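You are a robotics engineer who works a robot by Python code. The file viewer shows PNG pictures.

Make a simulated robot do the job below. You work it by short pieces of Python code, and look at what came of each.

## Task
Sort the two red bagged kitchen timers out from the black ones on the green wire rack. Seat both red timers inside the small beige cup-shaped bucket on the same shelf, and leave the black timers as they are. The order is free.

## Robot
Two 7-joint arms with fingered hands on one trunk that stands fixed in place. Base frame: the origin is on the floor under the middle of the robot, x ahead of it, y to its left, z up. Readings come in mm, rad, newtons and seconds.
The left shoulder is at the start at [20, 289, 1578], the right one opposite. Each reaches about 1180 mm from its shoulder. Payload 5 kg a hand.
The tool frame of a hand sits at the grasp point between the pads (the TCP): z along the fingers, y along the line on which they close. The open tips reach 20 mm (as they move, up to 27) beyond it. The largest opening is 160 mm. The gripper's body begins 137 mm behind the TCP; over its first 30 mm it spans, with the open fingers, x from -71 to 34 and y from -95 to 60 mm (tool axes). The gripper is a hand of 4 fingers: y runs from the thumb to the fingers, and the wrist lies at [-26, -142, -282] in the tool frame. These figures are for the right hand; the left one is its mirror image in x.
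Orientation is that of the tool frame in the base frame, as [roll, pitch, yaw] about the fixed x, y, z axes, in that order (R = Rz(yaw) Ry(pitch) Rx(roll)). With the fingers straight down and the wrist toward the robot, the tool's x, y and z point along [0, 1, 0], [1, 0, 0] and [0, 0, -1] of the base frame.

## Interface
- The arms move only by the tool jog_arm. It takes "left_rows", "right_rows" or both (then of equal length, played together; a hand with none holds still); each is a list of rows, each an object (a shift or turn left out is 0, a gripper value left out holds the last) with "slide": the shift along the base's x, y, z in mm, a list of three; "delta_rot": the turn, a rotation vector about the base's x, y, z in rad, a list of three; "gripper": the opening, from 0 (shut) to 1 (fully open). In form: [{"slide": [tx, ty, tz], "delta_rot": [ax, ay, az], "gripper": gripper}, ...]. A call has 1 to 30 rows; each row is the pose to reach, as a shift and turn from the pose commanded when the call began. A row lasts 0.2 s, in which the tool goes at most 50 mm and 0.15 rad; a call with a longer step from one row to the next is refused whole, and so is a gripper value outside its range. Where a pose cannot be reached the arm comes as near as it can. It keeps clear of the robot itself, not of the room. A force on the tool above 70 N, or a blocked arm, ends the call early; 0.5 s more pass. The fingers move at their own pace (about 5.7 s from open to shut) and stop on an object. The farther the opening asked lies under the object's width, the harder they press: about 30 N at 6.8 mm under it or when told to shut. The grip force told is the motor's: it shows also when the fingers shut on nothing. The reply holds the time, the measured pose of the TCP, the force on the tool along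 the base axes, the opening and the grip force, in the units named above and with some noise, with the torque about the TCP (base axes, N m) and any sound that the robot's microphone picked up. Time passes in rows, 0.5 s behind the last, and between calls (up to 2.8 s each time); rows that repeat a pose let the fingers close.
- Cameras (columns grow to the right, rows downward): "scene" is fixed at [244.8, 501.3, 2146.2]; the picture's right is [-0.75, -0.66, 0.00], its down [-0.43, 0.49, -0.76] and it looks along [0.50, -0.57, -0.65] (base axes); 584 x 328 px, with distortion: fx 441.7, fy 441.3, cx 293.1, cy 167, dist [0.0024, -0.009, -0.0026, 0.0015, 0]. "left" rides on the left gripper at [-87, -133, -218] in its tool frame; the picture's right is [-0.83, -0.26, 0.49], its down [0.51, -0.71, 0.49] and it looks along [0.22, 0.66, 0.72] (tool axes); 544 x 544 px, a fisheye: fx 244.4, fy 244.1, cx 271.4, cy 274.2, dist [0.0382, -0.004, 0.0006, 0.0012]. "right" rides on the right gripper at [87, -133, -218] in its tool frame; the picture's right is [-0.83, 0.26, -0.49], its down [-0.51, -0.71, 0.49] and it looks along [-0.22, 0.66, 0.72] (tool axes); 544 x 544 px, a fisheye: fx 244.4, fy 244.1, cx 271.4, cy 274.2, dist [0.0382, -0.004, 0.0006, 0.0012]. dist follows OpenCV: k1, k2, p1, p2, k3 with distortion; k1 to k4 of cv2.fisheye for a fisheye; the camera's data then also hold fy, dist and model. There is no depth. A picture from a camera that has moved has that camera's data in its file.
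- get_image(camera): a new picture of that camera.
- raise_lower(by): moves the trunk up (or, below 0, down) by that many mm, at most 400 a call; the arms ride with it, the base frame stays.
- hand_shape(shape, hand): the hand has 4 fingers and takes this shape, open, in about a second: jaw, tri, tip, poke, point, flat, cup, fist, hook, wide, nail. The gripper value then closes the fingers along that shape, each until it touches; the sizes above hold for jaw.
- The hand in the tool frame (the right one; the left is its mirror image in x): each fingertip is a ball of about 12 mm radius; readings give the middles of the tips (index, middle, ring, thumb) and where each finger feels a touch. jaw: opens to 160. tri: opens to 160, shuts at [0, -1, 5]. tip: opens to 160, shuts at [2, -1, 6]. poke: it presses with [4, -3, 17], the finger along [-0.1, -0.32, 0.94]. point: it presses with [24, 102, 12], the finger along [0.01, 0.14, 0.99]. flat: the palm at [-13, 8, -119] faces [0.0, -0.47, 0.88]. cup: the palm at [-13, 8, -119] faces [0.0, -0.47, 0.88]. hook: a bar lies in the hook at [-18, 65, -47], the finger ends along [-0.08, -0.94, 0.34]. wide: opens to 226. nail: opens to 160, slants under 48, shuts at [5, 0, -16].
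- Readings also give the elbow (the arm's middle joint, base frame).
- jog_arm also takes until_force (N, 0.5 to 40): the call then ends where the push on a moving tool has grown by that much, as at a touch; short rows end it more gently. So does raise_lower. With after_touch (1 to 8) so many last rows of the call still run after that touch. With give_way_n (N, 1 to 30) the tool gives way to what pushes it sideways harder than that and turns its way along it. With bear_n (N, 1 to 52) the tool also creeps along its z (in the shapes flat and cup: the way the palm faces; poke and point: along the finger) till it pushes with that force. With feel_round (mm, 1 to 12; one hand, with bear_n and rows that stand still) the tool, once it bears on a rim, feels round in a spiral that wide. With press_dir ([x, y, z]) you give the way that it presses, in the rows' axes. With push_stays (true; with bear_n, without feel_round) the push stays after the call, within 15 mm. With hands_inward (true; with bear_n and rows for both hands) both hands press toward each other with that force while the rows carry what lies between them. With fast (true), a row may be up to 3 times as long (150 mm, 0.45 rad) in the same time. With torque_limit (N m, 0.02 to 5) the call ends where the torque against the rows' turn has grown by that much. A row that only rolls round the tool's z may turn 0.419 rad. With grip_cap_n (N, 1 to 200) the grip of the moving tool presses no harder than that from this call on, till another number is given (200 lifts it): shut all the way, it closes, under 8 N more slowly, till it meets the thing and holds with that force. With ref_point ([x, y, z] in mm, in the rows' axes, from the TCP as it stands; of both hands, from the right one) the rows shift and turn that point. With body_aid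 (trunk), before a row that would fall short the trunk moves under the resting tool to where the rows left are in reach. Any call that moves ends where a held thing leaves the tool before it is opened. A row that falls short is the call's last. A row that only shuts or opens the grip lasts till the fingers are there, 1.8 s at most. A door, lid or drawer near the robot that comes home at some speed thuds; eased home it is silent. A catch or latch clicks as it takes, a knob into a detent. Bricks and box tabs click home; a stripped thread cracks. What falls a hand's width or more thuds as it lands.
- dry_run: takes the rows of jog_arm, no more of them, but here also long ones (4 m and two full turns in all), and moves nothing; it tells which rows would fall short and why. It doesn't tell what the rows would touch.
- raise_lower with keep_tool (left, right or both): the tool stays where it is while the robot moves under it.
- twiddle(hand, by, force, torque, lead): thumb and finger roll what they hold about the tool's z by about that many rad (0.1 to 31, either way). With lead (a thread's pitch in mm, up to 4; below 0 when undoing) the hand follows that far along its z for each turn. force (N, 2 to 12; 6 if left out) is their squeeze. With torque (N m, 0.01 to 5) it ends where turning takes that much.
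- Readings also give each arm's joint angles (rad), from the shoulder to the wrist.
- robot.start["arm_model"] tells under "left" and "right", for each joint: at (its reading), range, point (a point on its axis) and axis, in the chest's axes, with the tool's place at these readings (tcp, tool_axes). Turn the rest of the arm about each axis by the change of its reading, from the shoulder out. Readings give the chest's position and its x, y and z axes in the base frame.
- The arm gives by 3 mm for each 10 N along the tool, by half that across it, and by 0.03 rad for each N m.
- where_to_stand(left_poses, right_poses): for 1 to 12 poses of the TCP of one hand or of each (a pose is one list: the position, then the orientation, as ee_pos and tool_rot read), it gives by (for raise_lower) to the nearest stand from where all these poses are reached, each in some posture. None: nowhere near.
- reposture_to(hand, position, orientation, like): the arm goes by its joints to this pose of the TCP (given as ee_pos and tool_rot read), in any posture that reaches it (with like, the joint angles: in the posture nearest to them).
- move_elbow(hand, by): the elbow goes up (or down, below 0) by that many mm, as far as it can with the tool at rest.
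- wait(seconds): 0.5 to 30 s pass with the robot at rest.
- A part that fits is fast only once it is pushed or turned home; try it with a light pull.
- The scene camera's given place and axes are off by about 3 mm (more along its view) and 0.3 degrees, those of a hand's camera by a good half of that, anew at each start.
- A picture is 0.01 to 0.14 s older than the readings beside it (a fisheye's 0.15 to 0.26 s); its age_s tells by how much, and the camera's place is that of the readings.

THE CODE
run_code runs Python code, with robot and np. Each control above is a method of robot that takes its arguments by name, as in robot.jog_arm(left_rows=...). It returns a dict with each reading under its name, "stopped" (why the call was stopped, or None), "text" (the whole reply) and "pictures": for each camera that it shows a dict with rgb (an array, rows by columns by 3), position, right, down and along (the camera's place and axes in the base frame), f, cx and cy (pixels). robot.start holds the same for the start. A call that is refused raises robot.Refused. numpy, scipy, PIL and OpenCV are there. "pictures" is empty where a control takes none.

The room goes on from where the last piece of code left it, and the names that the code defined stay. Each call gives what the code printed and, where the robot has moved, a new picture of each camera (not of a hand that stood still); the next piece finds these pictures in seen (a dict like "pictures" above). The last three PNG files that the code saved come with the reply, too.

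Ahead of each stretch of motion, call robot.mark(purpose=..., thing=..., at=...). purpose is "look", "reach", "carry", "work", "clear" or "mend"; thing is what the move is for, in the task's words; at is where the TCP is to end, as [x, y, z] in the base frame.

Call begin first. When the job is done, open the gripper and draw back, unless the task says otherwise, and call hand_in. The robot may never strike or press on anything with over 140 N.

Request:
begin()

```text
The code runs in /workdir/runs/start0.
time: 0.0
left_ee_pos: [471.8, 373.4, 1668.5]
left_tool_rot: [-3.14, 0.002, 1.57]
left_wrist_force: [0.6, 0.4, -0.1]
left_torque: [0.03, 0.01, 0.0]
left_finger_gap: 159.5
left_finger_force: 0.0
left_shape: jaw
left_fingertips: [[-11.2, 90.9, 5.1], [19.1, 92.2, 5.8], [48.2, 93.2, -0.6], [-0.3, -93.4, 2.8]]
left_joint angles: [2.805, 1.182, 1.173, 2.091, -1.314, -1.593, 0.869]
left_elbow: [100.2, 689.7, 1763.9]
right_ee_pos: [485.0, -151.1, 1716.4]
right_tool_rot: [-3.14, 0.0, 1.57]
right_wrist_force: [-0.3, -0.2, -0.2]
right_torque: [0.01, 0.01, 0.0]
right_finger_gap: 159.6
right_finger_force: 0.0
right_shape: jaw
right_fingertips: [[11.2, 90.8, 6.0], [-18.9, 92.3, 6.3], [-48.1, 93.3, -0.4], [-0.1, -94.2, 3.0]]
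right_joint angles: [2.464, 0.723, 1.616, 1.962, 1.822, 1.689, -1.881]
right_elbow: [242.6, -559.4, 1859.1]
trunk travel left (down, up): [-580.0, 110.0]
chest position: [8.1, 3.2, 1577.2]
chest axes: [[1.0, 0.0, -0.005], [0.0, 1.0, -0.0014], [0.005, 0.0014, 1.0]]
at 0 s; pictures: scene, right, left
```

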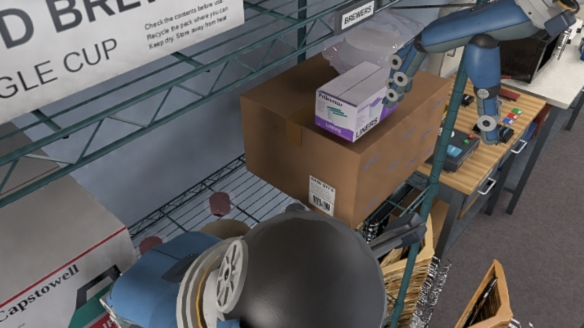

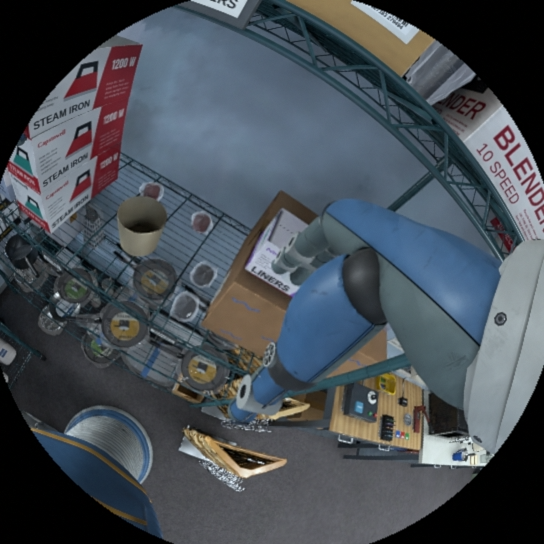

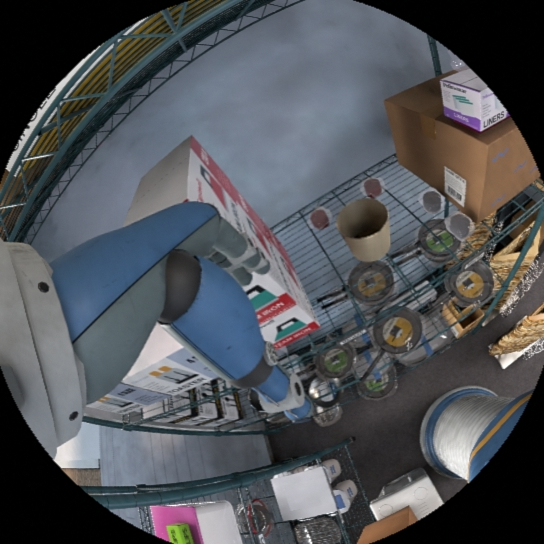

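```python
import cv2, json
from PIL import Image
S=robot.start
print(S.keys())
for k,p in S['pictures'].items():
    print(k,{a:b for a,b in p.items() if a!='rgb'})
print(S['arm_model'])
def crop(p,box,name,s=5):
    im=Image.fromarray(np.asarray(p['rgb']).astype(np.uint8)).crop(box)
    im=im.resize((im.width*s,im.height*s),Image.BICUBIC); im.save(name)
P0=S['pictures']
crop(P0['right'],(90,150,270,350),'r.png')
crop(P0['left'],(290,140,500,320),'l.png')
crop(P0['scene'],(0,0,584,328),'s.png',2)
```

```text
dict_keys(['stopped', 'text', 'time', 'left_ee_pos', 'left_tool_rot', 'left_wrist_force', 'left_torque', 'left_finger_gap', 'left_finger_force', 'left_shape', 'left_fingertips', 'left_joint angles', 'left_elbow', 'right_ee_pos', 'right_tool_rot', 'right_wrist_force', 'right_torque', 'right_finger_gap', 'right_finger_force', 'right_shape', 'right_fingertips', 'right_joint angles', 'right_elbow', 'trunk travel left (down, up)', 'chest position', 'chest axes', 'pictures', 'arm_model'])
scene {'position': array([ 244.8,  501.3, 2146.2]), 'right': array([-0.7478, -0.664 ,  0.    ]), 'down': array([-0.4323,  0.4869, -0.759 ]), 'along': array([ 0.5039, -0.5675, -0.6511]), 'f': 441.7, 'cx': 293.1, 'cy': 167.0, 'fy': 441.3, 'dist': array([ 0.0024, -0.009 , -0.0026,  0.0015,  0.    ]), 'model': 'radial', 'age_s': 0.031}
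right {'position': array([ 352.5,  -64.1, 1934.2]), 'right': array([ 0.2616, -0.8336,  0.4864]), 'down': array([-0.7085, -0.5081, -0.4897]), 'along': array([ 0.6555, -0.2166, -0.7235]), 'f': 244.4, 'cx': 271.4, 'cy': 274.2, 'fy': 244.1, 'dist': array([ 0.0382, -0.004 ,  0.0006,  0.0012]), 'model': 'fisheye', 'age_s': 0.211}
left {'position': array([ 342. ,  286.7, 1887.2]), 'right': array([-0.2584, -0.8352, -0.4854]), 'down': array([-0.7096,  0.505 , -0.4912]), 'along': array([ 0.6554,  0.2176, -0.7232]), 'f': 244.4, 'cx': 271.4, 'cy': 274.2, 'fy': 244.1, 'dist': array([ 0.0382, -0.004 ,  0.0006,  0.0012]), 'model': 'fisheye', 'age_s': 0.191}
{'left': {'at': [2.80422, 1.18176, 1.17234, 2.0909, -1.31441, -1.59436, 0.869], 'range': [[-1.15192, 2.96706], [-0.40143, 2.56563], [-2.56563, 2.56563], [0.03491, 2.51327], [-2.86234, 2.86234], [-2.00713, 2.00713], [-3.00197, 3.00197]], 'point': [[12.2, 206.0, 1.3], [12.2, 286.8, 1.4], [28.8, 410.9, 49.7], [89.9, 688.3, 185.8], [170.5, 609.1, 262.5], [310.4, 394.8, 377.7], [343.9, 394.9, 334.1]], 'axis': [[0.0, -1.0, -0.0014], [-0.9453, -0.0005, 0.3263], [-0.1237, -0.9248, -0.3598], [0.7541, 0.1481, -0.6399], [-0.4983, 0.7637, -0.4104], [-0.6052, -0.6453, -0.4661], [-0.609, -0.0019, 0.7932]], 'slides': [False, False, False, False, False, False, False], 'tcp': [455.3, 369.0, 97.0], 'tool_axes': [[-0.0008, 1.0, 0.0017], [1.0, 0.0008, 0.009], [0.009, 0.0017, -1.0]]}, 'right': {'at': [2.4651, 0.72187, 1.61617, 1.96123, 1.82247, 1.68965, -1.88199], 'range': [[-1.15192, 2.96706], [-0.40143, 2.56563], [-2.56563, 2.56563], [0.03491, 2.51327], [-2.86234, 2.86234], [-2.00713, 2.00713], [-3.00197, 3.00197]], 'point': [[12.2, -210.5, 0.7], [12.2, -291.3, 0.6], [74.8, -380.0, 79.3], [234.0, -561.2, 281.9], [276.3, -447.7, 345.0], [323.8, -182.6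, 424.1], [357.2, -182.5, 380.4]], 'axis': [[0.0, -1.0, -0.0014], [0.7829, 0.0009, -0.6222], [0.467, -0.6616, 0.5867], [-0.8007, -0.0349, 0.5981], [0.1691, 0.9445, 0.2816], [-0.756, 0.3076, -0.5777], [0.6078, 0.0023, -0.7941]], 'slides': [False, False, False, False, False, False, False], 'tcp': [468.3, -155.4, 143.3], 'tool_axes': [[-0.0002, 1.0, 0.0027], [1.0, 0.0002, 0.0075], [0.0075, 0.0027, -1.0]]}}
at 0 s; pictures: r.png, l.png, s.png
```

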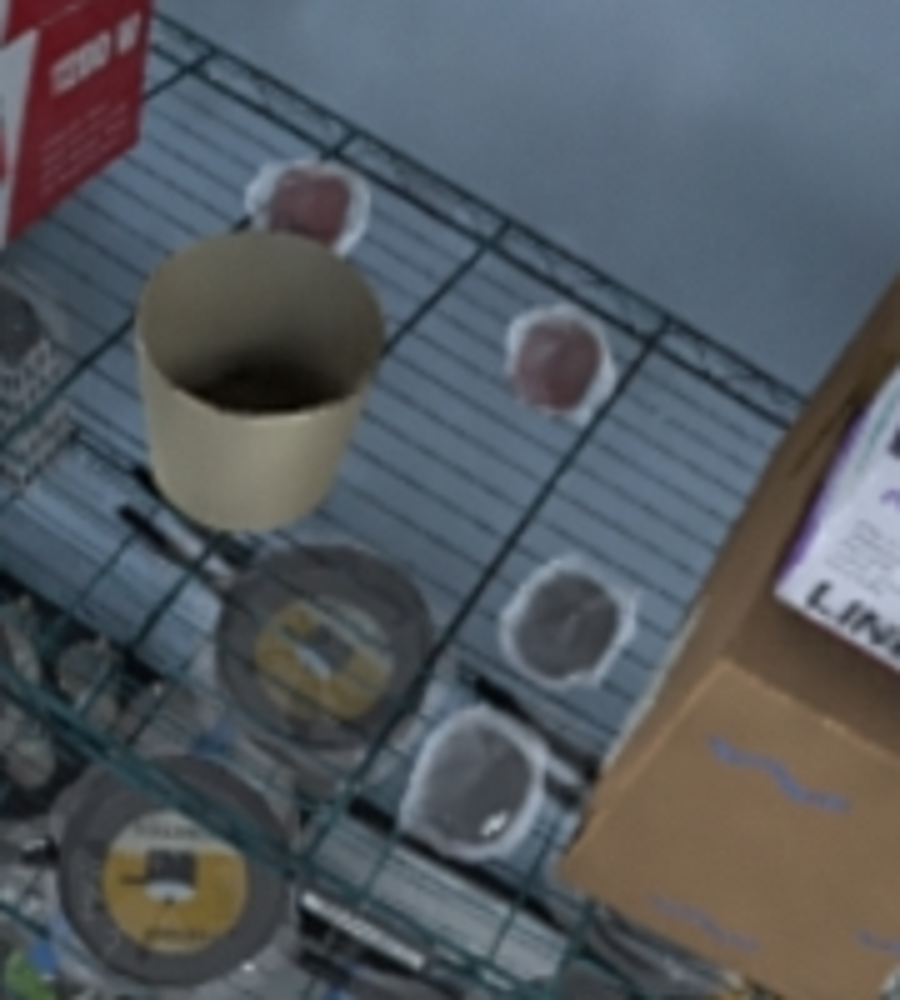

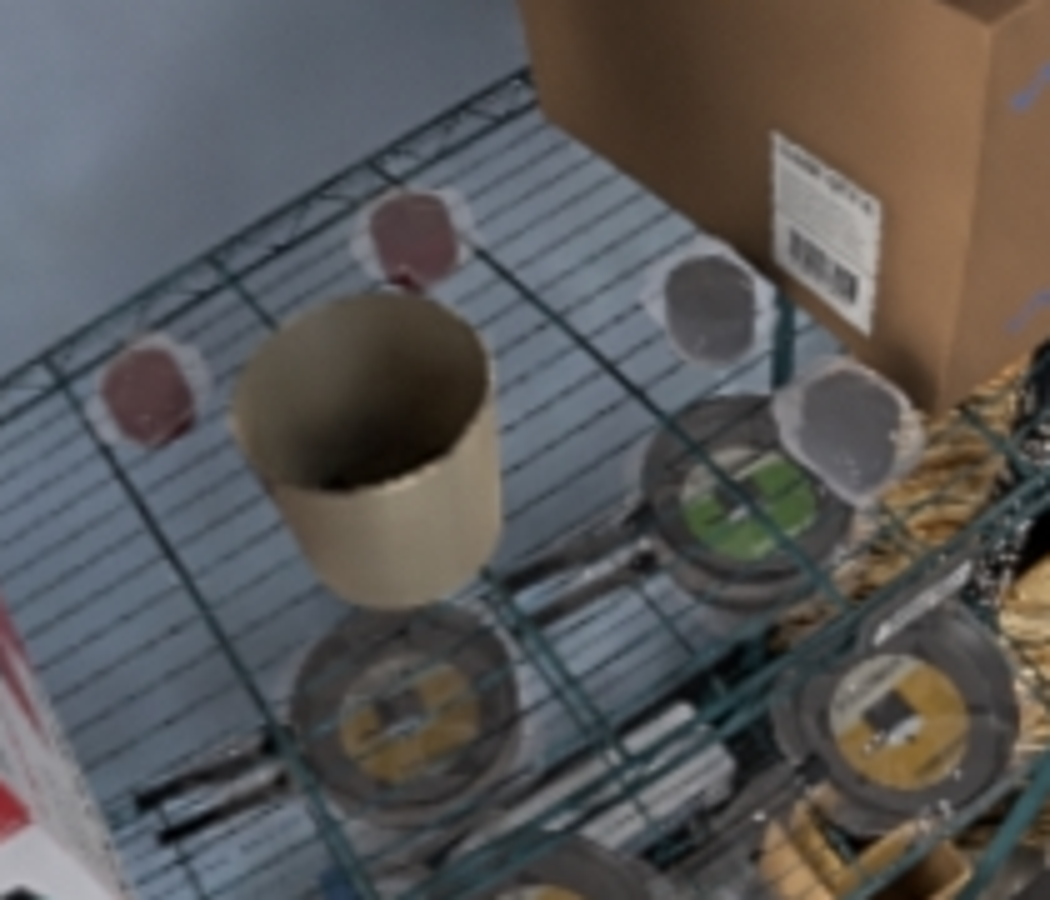

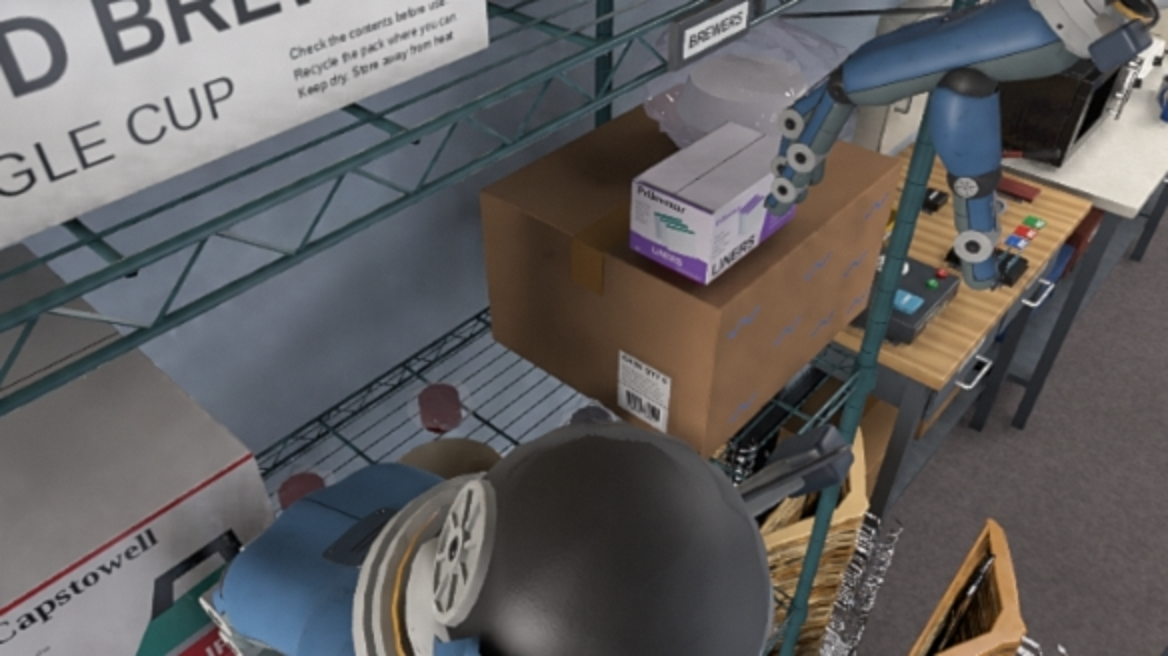

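```python
from scipy.spatial.transform import Rotation as Rot
from scipy.optimize import least_squares
np.set_printoptions(precision=3,suppress=True,linewidth=160)
def K(p): return np.array([[p['f'],0,p['cx']],[0,p['fy'],p['cy']],[0,0,1.]])
def RC(p): return np.array([p['right'],p['down'],p['along']]).T
def ray(p,uv):
    a=np.array([[uv]],float)
    if p['model']=='fisheye':
        x=(uv[0]-p['cx'])/p['f']; y=(uv[1]-p['cy'])/p['fy']; td=np.hypot(x,y); k=p['dist']; t=td
        for _ in range(30): t=td/(1+k[0]*t**2+k[1]*t**4+k[2]*t**6+k[3]*t**8)
        d=np.array([np.sin(t)*x/td,np.sin(t)*y/td,np.cos(t)])
    else:
        n=cv2.undistortPoints(a,K(p),np.array(p['dist']))[0,0]; d=np.array([n[0],n[1],1])
    d=RC(p)@d
    return np.array(p['position'],float),d/np.linalg.norm(d)
def proj(p,X):
    X=np.atleast_2d(np.array(X,float)); c=(X-p['position'])@RC(p)
    if p['model']=='fisheye':
        r=np.hypot(c[:,0],c[:,1]); t=np.arctan2(r,c[:,2]); k=p['dist']
        td=t*(1+k[0]*t**2+k[1]*t**4+k[2]*t**6+k[3]*t**8)
        return np.c_[p['cx']+p['f']*td*c[:,0]/r,p['cy']+p['fy']*td*c[:,1]/r]
    return cv2.projectPoints(c,np.zeros(3),np.zeros(3),K(p),np.array(p['dist']))[0][:,0]
def tri(*obs):
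    A=np.zeros((3,3));b=np.zeros(3)
    for p,uv in obs:
        o,d=ray(p,uv); M=np.eye(3)-np.outer(d,d); A+=M; b+=M@o
    X=np.linalg.solve(A,b)
    return X.round(1),[round(float(np.linalg.norm(proj(p,X)[0]-uv)),1) for p,uv in obs]
def onplane(p,uv,v,ax=2):
    o,d=ray(p,uv); return (o+d*(v-o[ax])/d[ax]).round(1)
def uc(box,s): return lambda u,v:(box[0]+(u+.5)/s-.5,box[1]+(v+.5)/s-.5)
r=uc((90,150),5); l=uc((290,140),5); s=uc((0,0),2)
R0,L0,S0=P0['right'],P0['left'],P0['scene']
print('redA',tri((R0,r(310,205)),(L0,l(147,395))))
print('redB',tri((R0,r(558,362)),(L0,l(413,238)),(S0,s(439,407))))
print('blk1',tri((R0,r(565,625)),(L0,l(710,308))))
print('blk2',tri((R0,r(473,785)),(L0,l(850,428))))
print('rim c',tri((R0,r(260,322)),(L0,l(365,390))))
print('box bottom front',tri((R0,r(562,868)),(L0,l(937,418))))
print('box top front',tri((R0,r(728,662)),(L0,l(990,28)),(S0,s(722,308))))
def avg(cam,n=6):
    ps=[robot.get_image(camera=cam)['pictures'][cam] for _ in range(n)]
    p=dict(ps[-1]); p['rgb']=np.mean([q['rgb'] for q in ps],0)
    for k in('position','right','down','along'): p[k]=np.mean([q[k] for q in ps],0)
    return p
crop(R0,(0,0,544,544),'r.png',3);crop(L0,(0,0,544,544),'l.png',3)
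```

```text
redA (array([ 895.3,  237.9, 1379.2]), [0.2, 0.2])
redB (array([ 896.1,   44.2, 1371.2]), [0.3, 1.6, 2.3])
blk1 (array([ 727.8,  -49.1, 1377.6]), [0.8, 0.8])
blk2 (array([ 618.6,  -50.2, 1378.1]), [1.2, 1.2])
rim c (array([ 727.8,  160.3, 1463.6]), [0.7, 0.7])
box bottom front (array([ 611.2, -110.2, 1353.2]), [0.1, 0.1])
box top front (array([ 608.1, -110.3, 1585. ]), [0.3, 1.9, 1.6])
at 0 s; pictures: r.png, l.png
```

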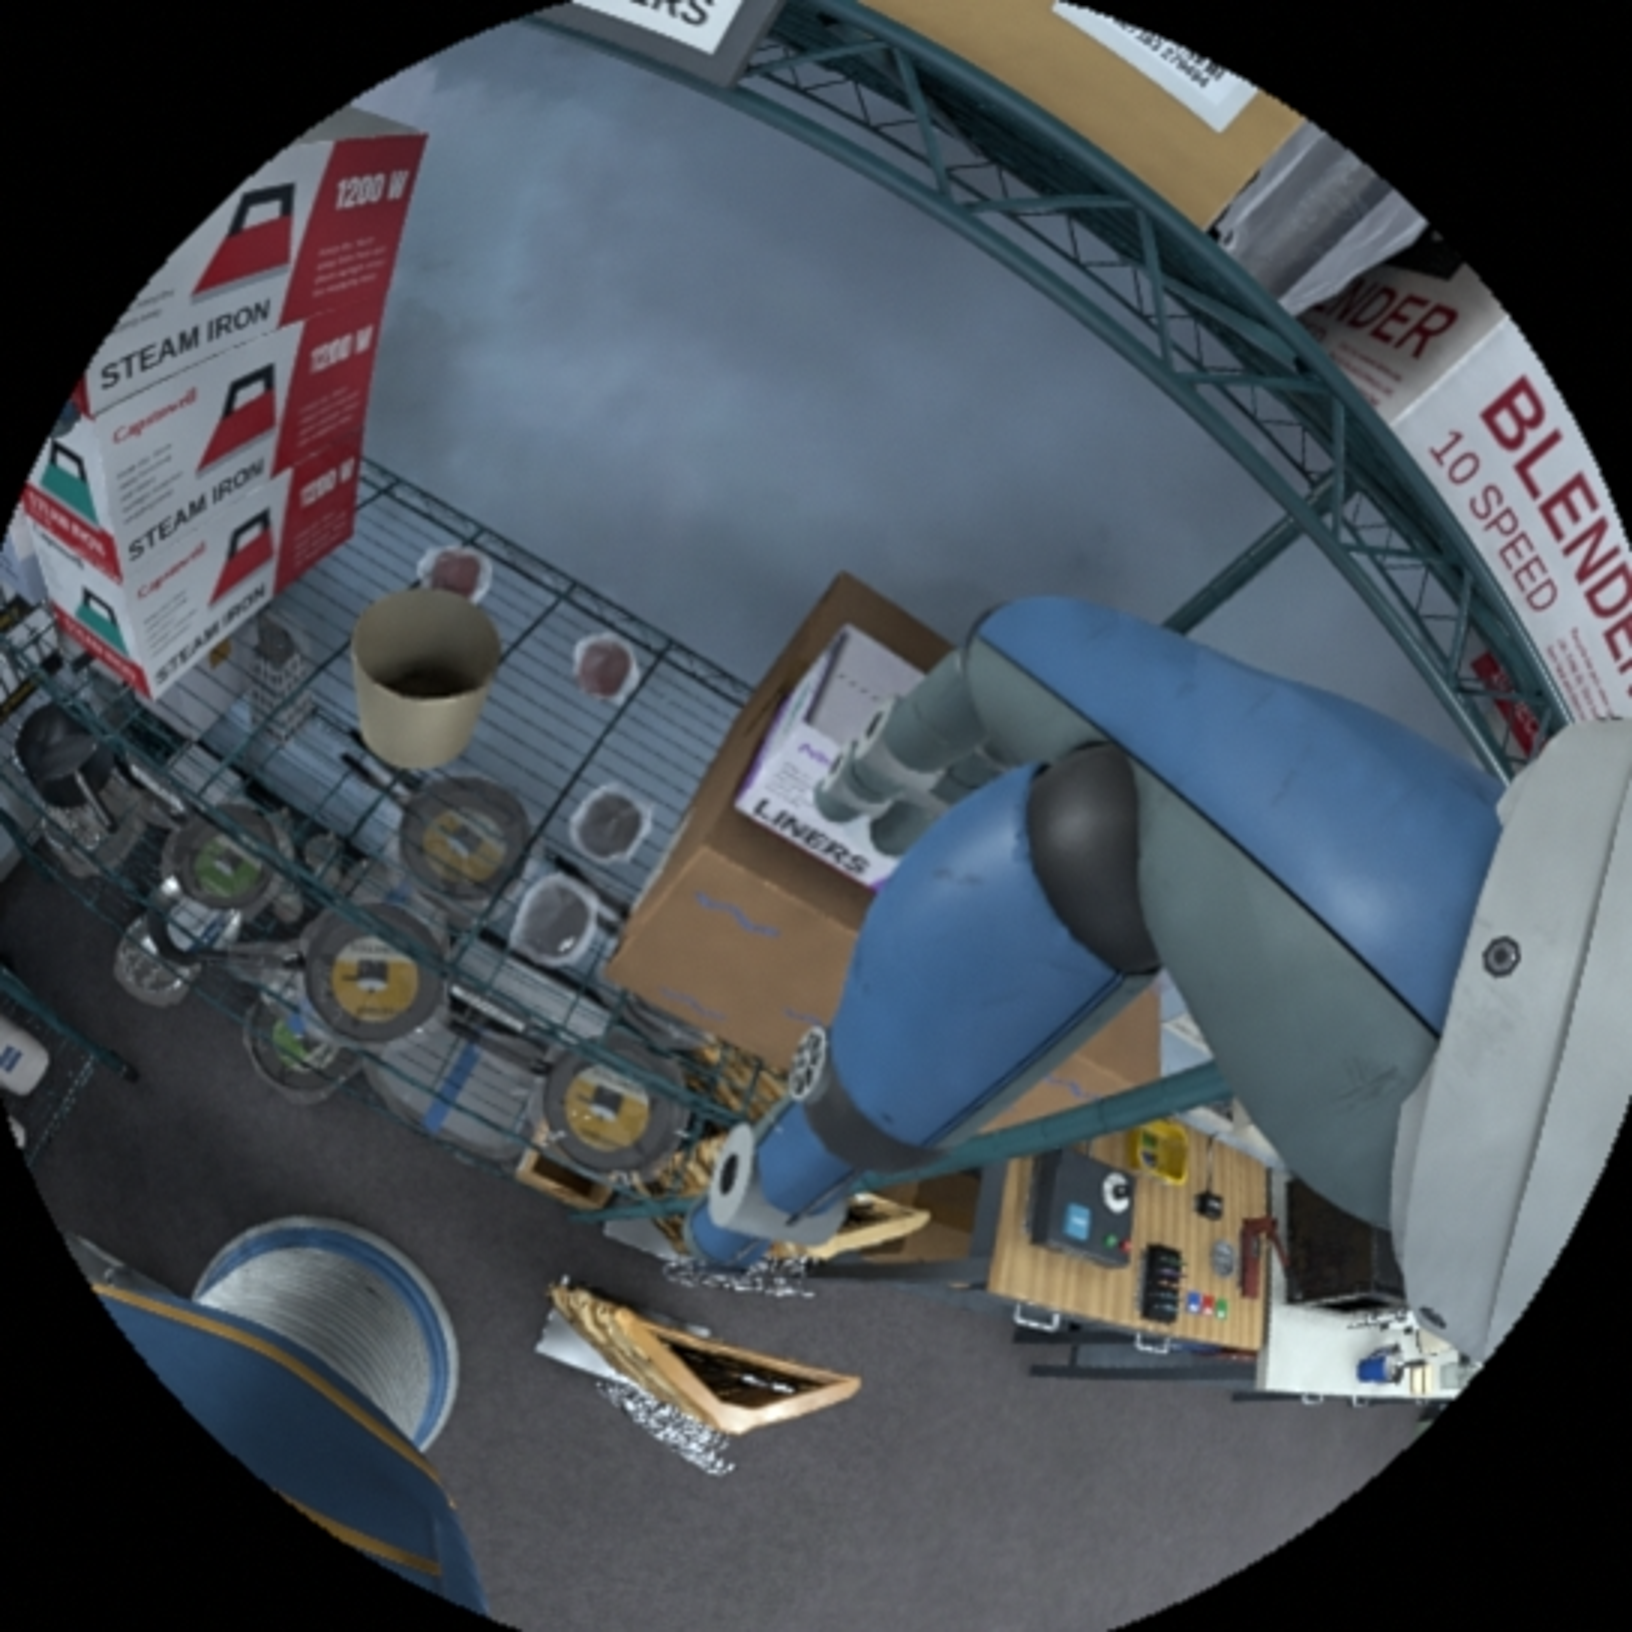

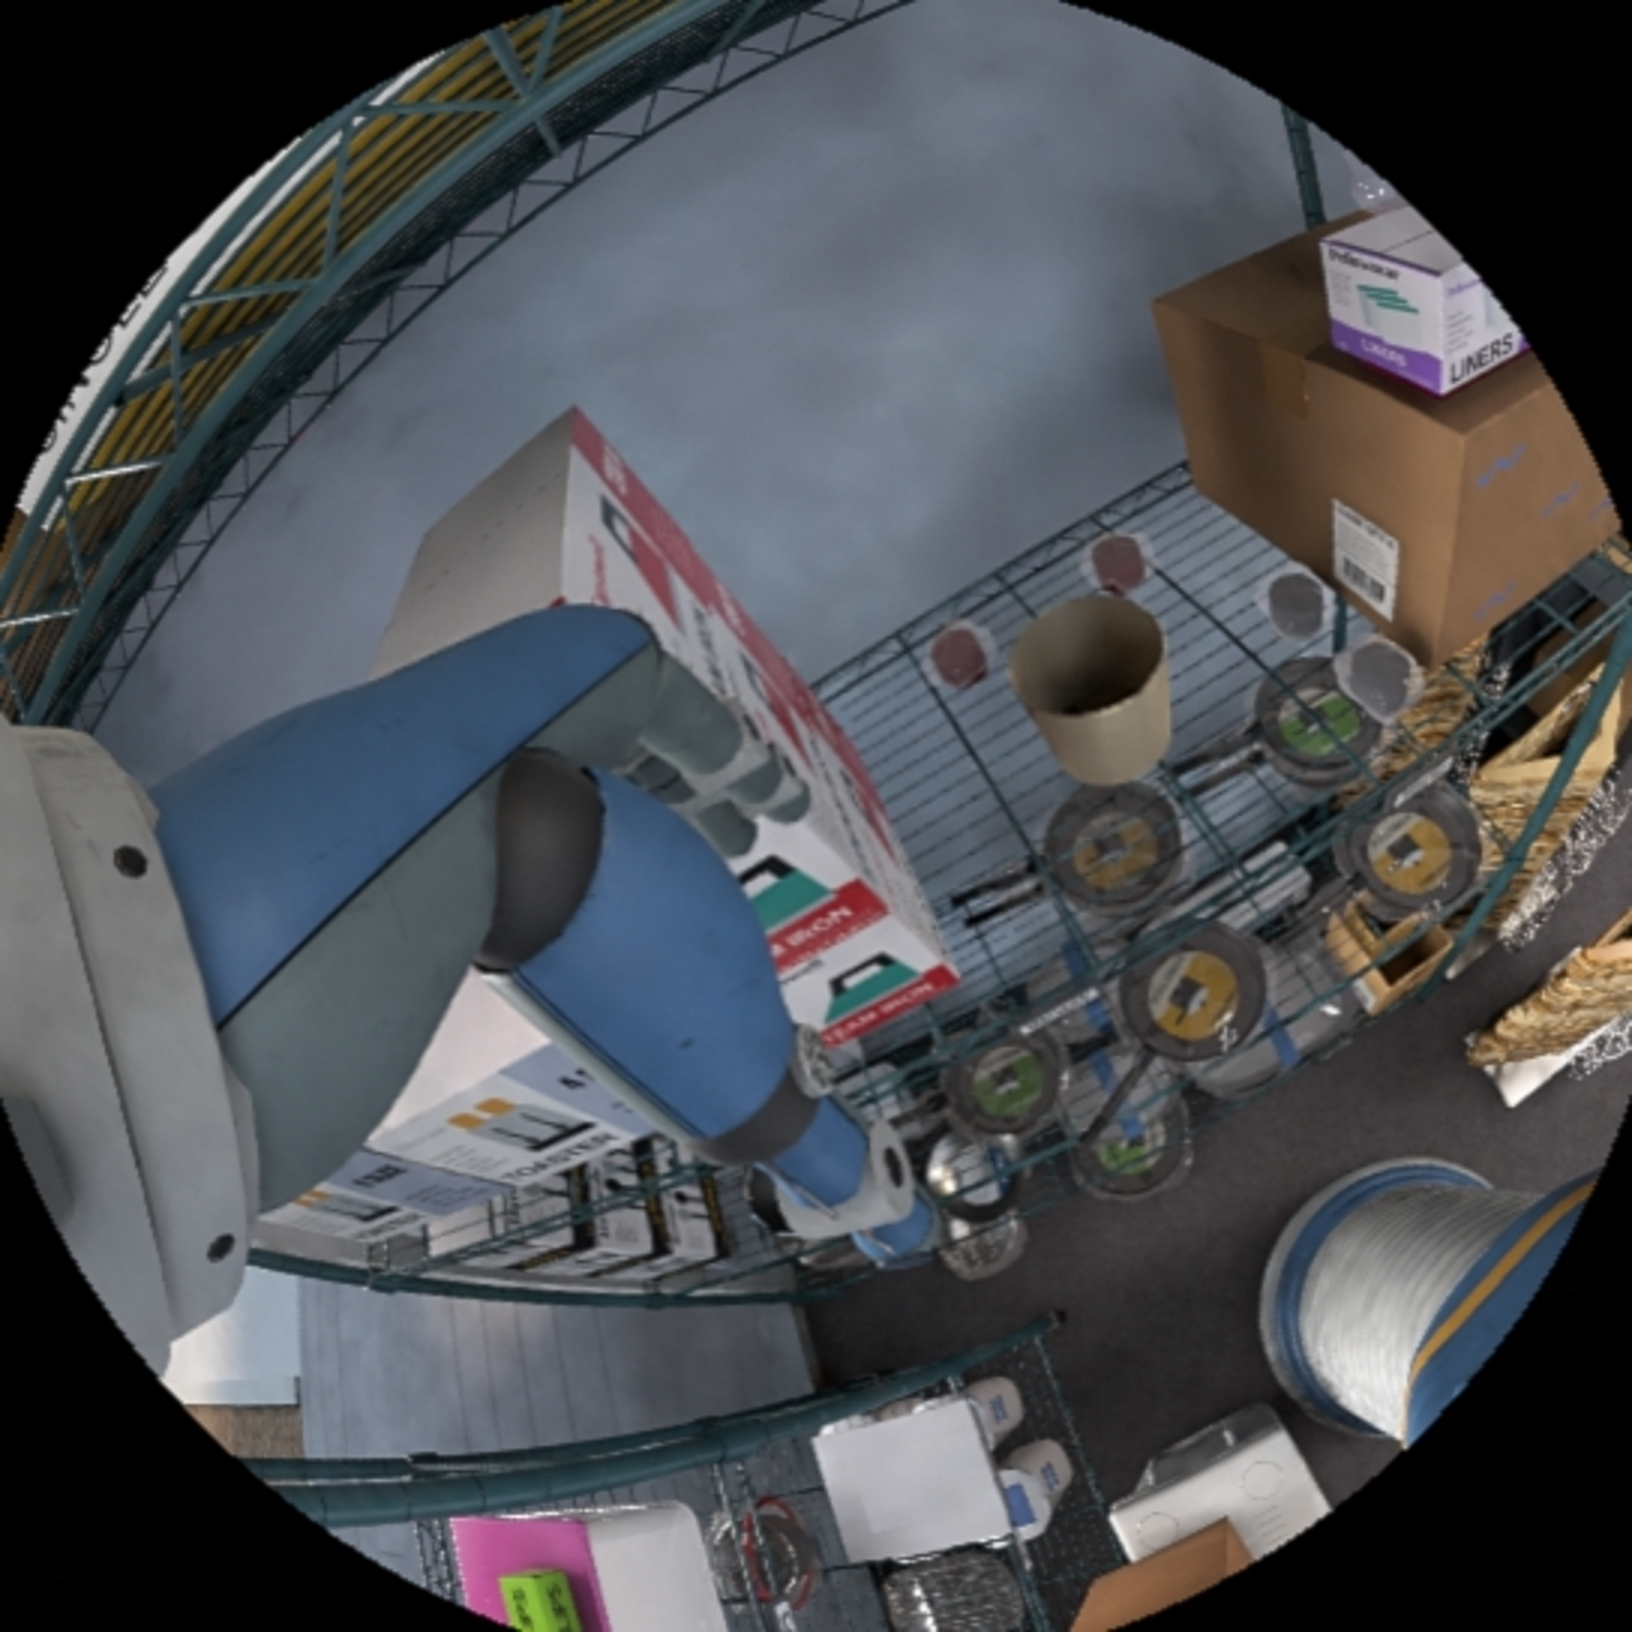

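```python
f3=uc((0,0),3)
print('iron bottom front',tri((R0,f3(152,700)),(L0,f3(960,978))))
print('iron top back',tri((R0,f3(428,135)),(L0,f3(576,405))))
print('iron bottom back',onplane(R0,f3(354,537),1353))
print('iron top front (scene/left)',tri((S0,s(252,455)),(L0,f3(565,595))))
print('box top back',tri((R0,f3(843,570)),(L0,f3(1153,302)),(S0,s(481,193))))
print('box bottom back',tri((L0,f3(1197,490)),(S0,s(494,339))))
print('liners top front',tri((L0,f3(1442,275)),(S0,s(714,214))))
print('liners top back',tri((L0,f3(1322,238)),(S0,s(632,180))))
print('liners bottom front',tri((L0,f3(1443,396)),(S0,s(706,285)),(R0,f3(736,803))))
for uv in [(390,480),(570,600),(670,640)]: print('back edge',onplane(R0,f3(*uv),1353))
for uv in [(900,632),(1000,573),(1095,518)]: print('back edge',onplane(L0,f3(*uv),1353))
for uv in [(130,775),(440,960),(700,1095)]: print('front edge',onplane(R0,f3(*uv),1353))
print('label corner', tri((R0,f3(715,55)),(S0,s(747,27))))
# upper shelf rails: lines along y; fit x,z
def fitline(obs):
    def res(v):
        out=[]
        for p,uv in obs:
            o,d=ray(p,uv); n=np.cross(d,[v[2],1,0]); n/=np.linalg.norm(n)
            out.append(n@(np.array([v[0],0,v[1]])-o))
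        return out+[v[2]*100]
    q=least_squares(res,[550,1900,0]); return q.x,q.fun
print('lower rail',fitline([(R0,f3(950,210)),(R0,f3(1170,378)),(R0,f3(1340,550)),(L0,f3(325,285)),(L0,f3(530,105)),(L0,f3(170,465)),(S0,s(160,330)),(S0,s(305,257)),(S0,s(420,195)),(S0,s(520,145))]))
print('upper rail',fitline([(R0,f3(900,40)),(R0,f3(1145,200)),(R0,f3(1340,385)),(L0,f3(350,110)),(L0,f3(180,300)),(S0,s(210,230)),(S0,s(345,165)),(S0,s(465,112)),(S0,s(40,308))]))
Ra,La,Sa=avg('right',10),avg('left',10),avg('scene',10)
crop(Ra,(110,170,230,270),'r.png',10)
crop(La,(300,165,410,270),'l.png',10)
crop(Sa,(120,170,270,270),'s.png',8)
```

```text
iron bottom front (array([ 593.3,  375.6, 1359.8]), [1.5, 1.7])
iron top back (array([ 884.5,  375.2, 1790. ]), [0.1, 0.1])
iron bottom back [ 886.5  375.8 1353. ]
iron top front (scene/left) (array([ 595.7,  380.2, 1786.1]), [3.0, 2.8])
box top back (array([ 955.6, -106.4, 1584.9]), [1.1, 1.0, 2.5])
box bottom back (array([ 927.2,  -84.3, 1378.7]), [1.3, 1.6])
liners top front (array([ 615. ,  -90.5, 1701.3]), [0.5, 0.4])
liners top back (array([ 709.7,  -90.3, 1700.6]), [0.6, 0.6])
liners bottom front (array([ 629.8, -111.5, 1604.9]), [1.3, 2.1, 1.0])
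back edge [ 997.7  418.  1353. ]
back edge [ 977.2  129.5 1353. ]
back edge [1008.     6.9 1353. ]
back edge [1012.9  272.9 1353. ]
back edge [1009.5  138.2 1353. ]
back edge [1007.6    6.3 1353. ]
front edge [ 524.   336.9 1353. ]
front edge [ 545.2   14.2 1353. ]
front edge [ 549.1 -225.9 1353. ]
label corner (array([ 537. ,   18.8, 1929.3]), [1.9, 1.1])
lower rail (array([ 547.537, 1922.141,   -0.007]), array([-1.809, -1.88 , -2.375,  2.25 ,  1.735,  0.717, -0.125,  0.811,  0.046,  1.038, -0.66 ]))
upper rail (array([ 543.644, 1951.567,    0.015]), array([-1.482, -1.847, -2.156,  1.952,  2.54 ,  0.874, -0.565, -0.09 ,  1.155,  1.501]))
at 0 s; pictures: r.png, l.png, s.png
```

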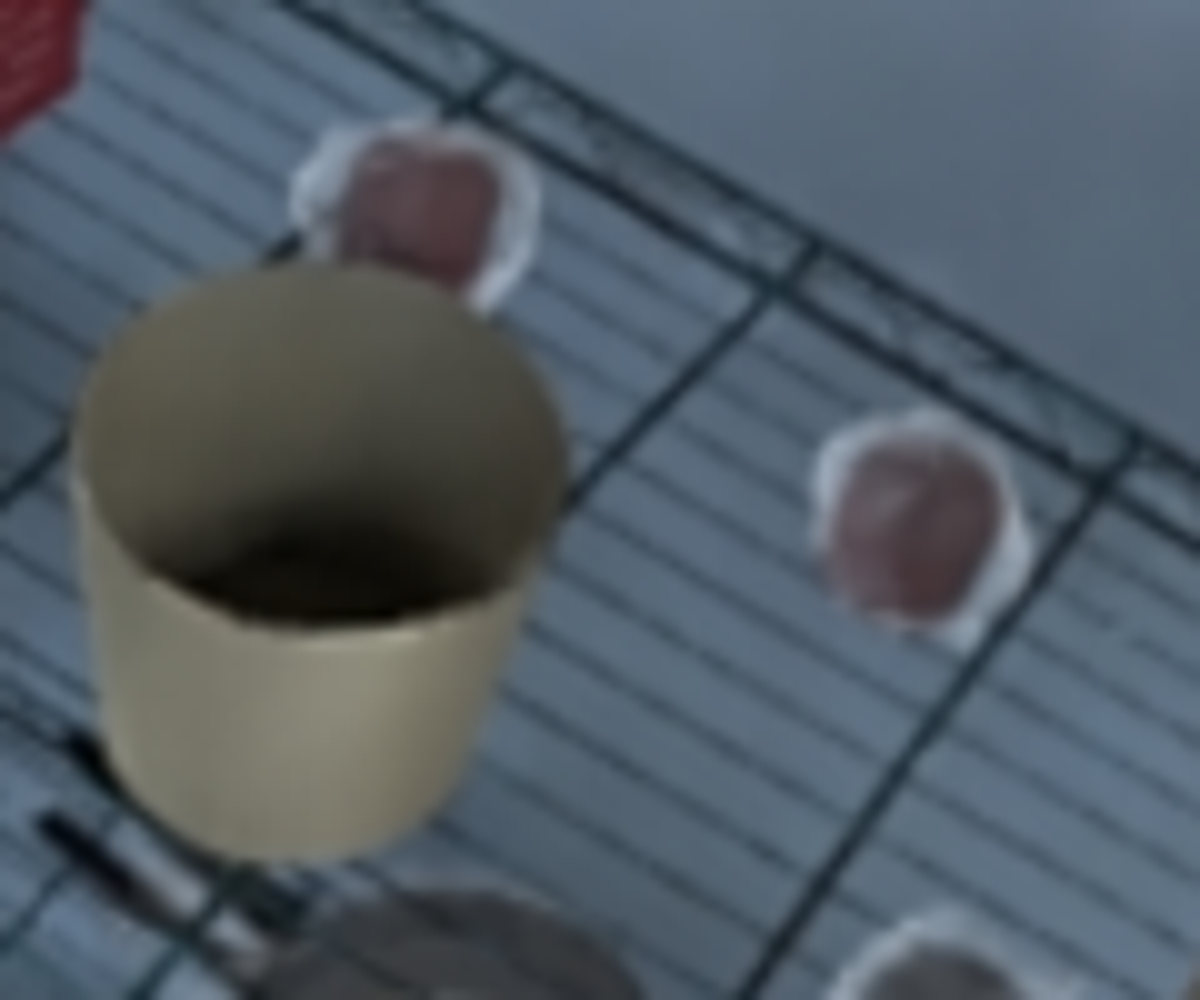

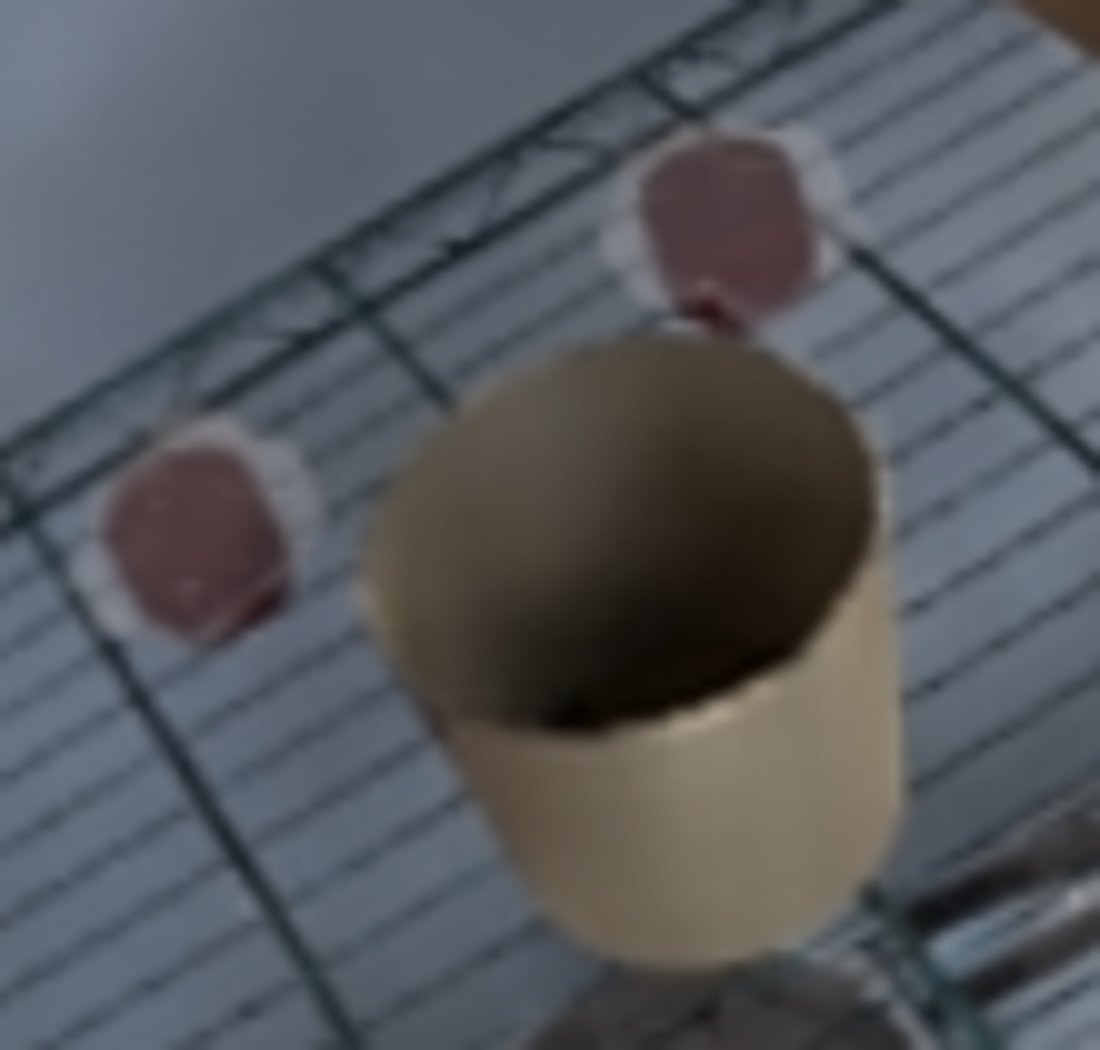

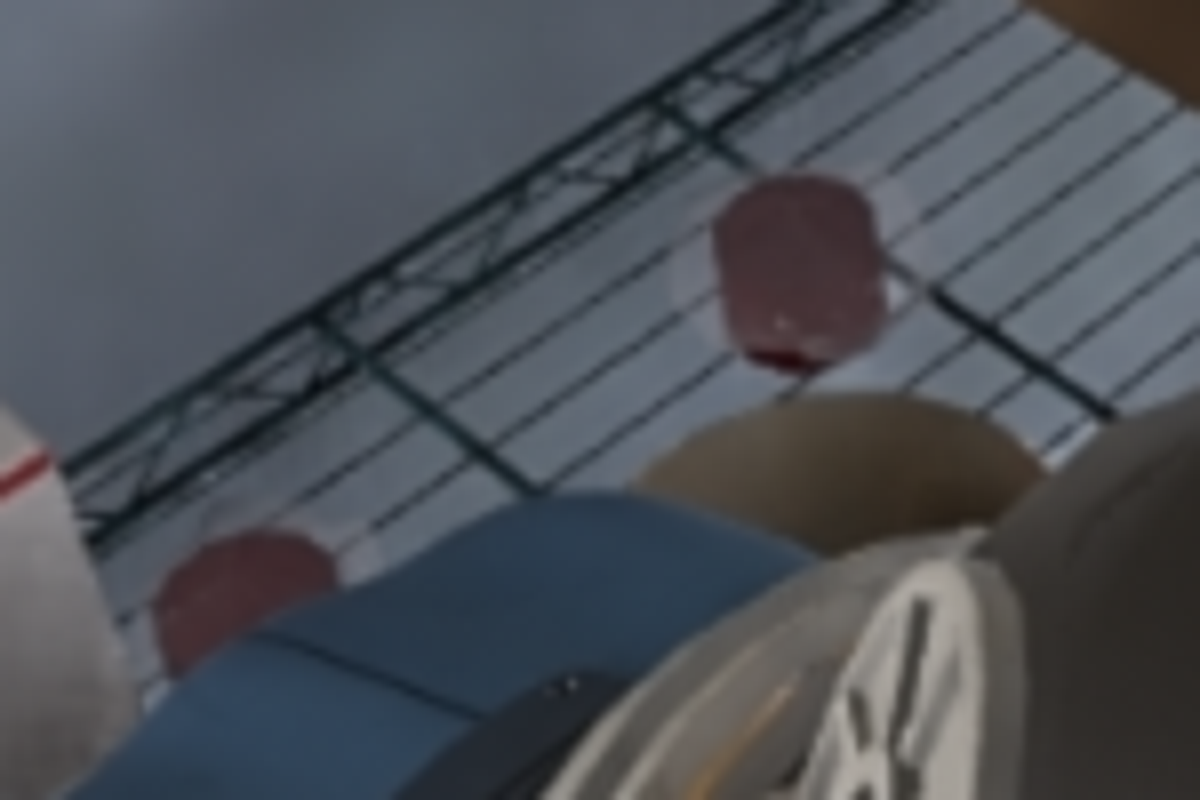

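```python
r10=uc((110,170),10); l10=uc((300,165),10); s8=uc((120,170),8)
def fitcirc(obs,x0,fixz=None):
    def res(v):
        z=v[2] if fixz is None else fixz
        out=[]
        for p,uv in obs:
            o,d=ray(p,uv); X=o+d*(z-o[2])/d[2]
            out.append(np.hypot(X[0]-v[0],X[1]-v[1])-v[3])
        return out
    q=least_squares(res,x0); return q.x,q.fun
obs=[(Ra,r10(*a)) for a in [(70,440),(120,338),(210,280),(320,260),(450,295),(540,380),(572,460),(540,555),(450,620),(330,645),(200,610),(100,525)]]
obs+=[(La,l10(*a)) for a in [(358,580),(400,465),(500,378),(660,330),(790,360),(870,430),(890,510),(850,620),(740,708),(600,748),(460,730),(385,660)]]
obs+=[(Sa,s8(*a)) for a in [(640,478),(730,418),(860,393),(980,420),(1045,470)]]
print(fitcirc(obs,[728,160,1463,60]))
obs=[(Ra,r10(*a)) for a in [(120,750),(190,830),(290,862),(390,835),(450,765)]]+[(La,l10(*a)) for a in [(540,905),(610,958),(700,972),(800,938),(880,860)]]
print(fitcirc(obs,[728,160,1353,50],1353),fitcirc(obs,[728,160,1353,50]))
print('rib ends',tri((Ra,r10(815,243)),(La,l10(315,265)),(Sa,s8(312,318))),tri((Ra,r10(1140,437)),(La,l10(637,70)),(Sa,s8(650,97))))
AM=S['arm_model']
def chest(st): return np.array(st['chest position']),np.array(st['chest axes']).T
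CH=chest(S)
def fk(side,q,ch=None):
    m=AM[side]; c,Rc=CH if ch is None else ch
    R=np.eye(3);t=np.zeros(3);pts=[]
    for i in range(7):
        p=np.array(m['point'][i]);a=np.array(m['axis'][i]);a=a/np.linalg.norm(a)
        pts.append(R@p+t)
        Ri=Rot.from_rotvec(a*(q[i]-m['at'][i])).as_matrix()
        t=R@(p-Ri@p)+t; R=R@Ri
    tcp=R@np.array(m['tcp'])+t; Rt=R@np.array(m['tool_axes']).T
    return c+Rc@tcp,Rc@Rt,np.array([c+Rc@p for p in pts])
for sd in('left','right'):
    print(fk(sd,S[sd+'_joint angles']),S[sd+'_ee_pos'],S[sd+'_elbow'])
d=np.array([896,238,1378])-np.array(S['left_ee_pos'])
print(robot.dry_run(left_rows=[{'slide':[50,-200,-60]},{'slide':[d[0],d[1],-120]},{'slide':d.tolist()}]))
d=np.array([896,44,1378])-np.array(S['right_ee_pos'])
print(robot.dry_run(right_rows=[{'slide':[50,200,-100]},{'slide':[d[0],d[1],-170]},{'slide':d.tolist()}])['text'])
```

```text
(array([ 733.137,  162.337, 1458.628,   63.334]), array([ 1.871, -0.88 , -1.166,  0.212, -0.539, -2.015,  0.277,  1.092,  1.665,  3.125,  1.546,  1.141,  2.119,  4.27 ,  6.263,  7.698,  4.492,  2.654,  0.728,
       -1.16 , -2.858, -2.493, -0.253, -0.393, -4.714, -6.127, -6.99 , -5.783, -3.783]))
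(array([ 731.067,  161.556, 1353.   ,   52.437]), array([-0.127,  1.432,  3.308,  1.527, -1.772,  0.963,  0.047, -0.577, -2.542, -2.259])) (array([ 732.774,  161.888, 1348.263,   51.372]), array([ 1.016,  1.464,  2.832,  1.107, -1.512,  1.137, -0.509, -1.303, -2.834, -1.398]))
rib ends (array([1015.9,  145. , 1344.6]), [0.2, 1.5, 2.2]) (array([1018. ,    6.8, 1344.2]), [0.3, 1.6, 2.3])
(array([ 463.884,  371.874, 1672.078]), array([[ 0.   ,  1.   ,  0.006],
       [ 1.   , -0.   , -0.001],
       [-0.001,  0.006, -1.   ]]), array([[  20.306,  209.202, 1578.151],
       [  20.307,  290.002, 1578.137],
       [  37.101,  414.182, 1626.166],
       [  98.737,  691.805, 1761.572],
       [ 179.598,  612.712, 1838.11 ],
       [ 319.868,  398.569, 1953.153],
       [ 353.235,  398.519, 1909.45 ]])) [471.8, 373.4, 1668.5] [100.2, 689.7, 1763.9]
(array([ 477.407, -152.252, 1717.807]), array([[ 0.001,  1.   ,  0.002],
       [ 1.   , -0.001,  0.002],
       [ 0.002,  0.002, -1.   ]]), array([[  20.303, -207.299, 1578.134],
       [  20.303, -288.099, 1578.147],
       [  83.32 , -376.803, 1656.511],
       [ 243.632, -558.01 , 1858.229],
       [ 286.361, -444.448, 1920.929],
       [ 334.44 , -179.269, 1999.413],
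       [ 367.598, -179.207, 1955.528]])) [485.0, -151.1, 1716.4] [242.6, -559.4, 1859.1]
{'stopped': None, 'text': 'every row is in reach\nleft fingertips at the last pose, as now bent (base frame): [[985.0, 226.0, 1374.0], [986.0, 256.0, 1373.0], [987.0, 285.0, 1379.0], [801.0, 237.0, 1376.0]]', 'every row is in reach': '', 'left fingertips at the last pose, as now bent (base frame)': [[985.0, 226.0, 1374.0], [986.0, 256.0, 1373.0], [987.0, 285.0, 1379.0], [801.0, 237.0, 1376.0]], 'pictures': {}}
every row is in reach
right fingertips at the last pose, as now bent (base frame): [[985.0, 54.0, 1373.0], [986.0, 24.0, 1372.0], [987.0, -5.0, 1378.0], [801.0, 43.0, 1376.0]]
at 0 s; pictures: scene
```

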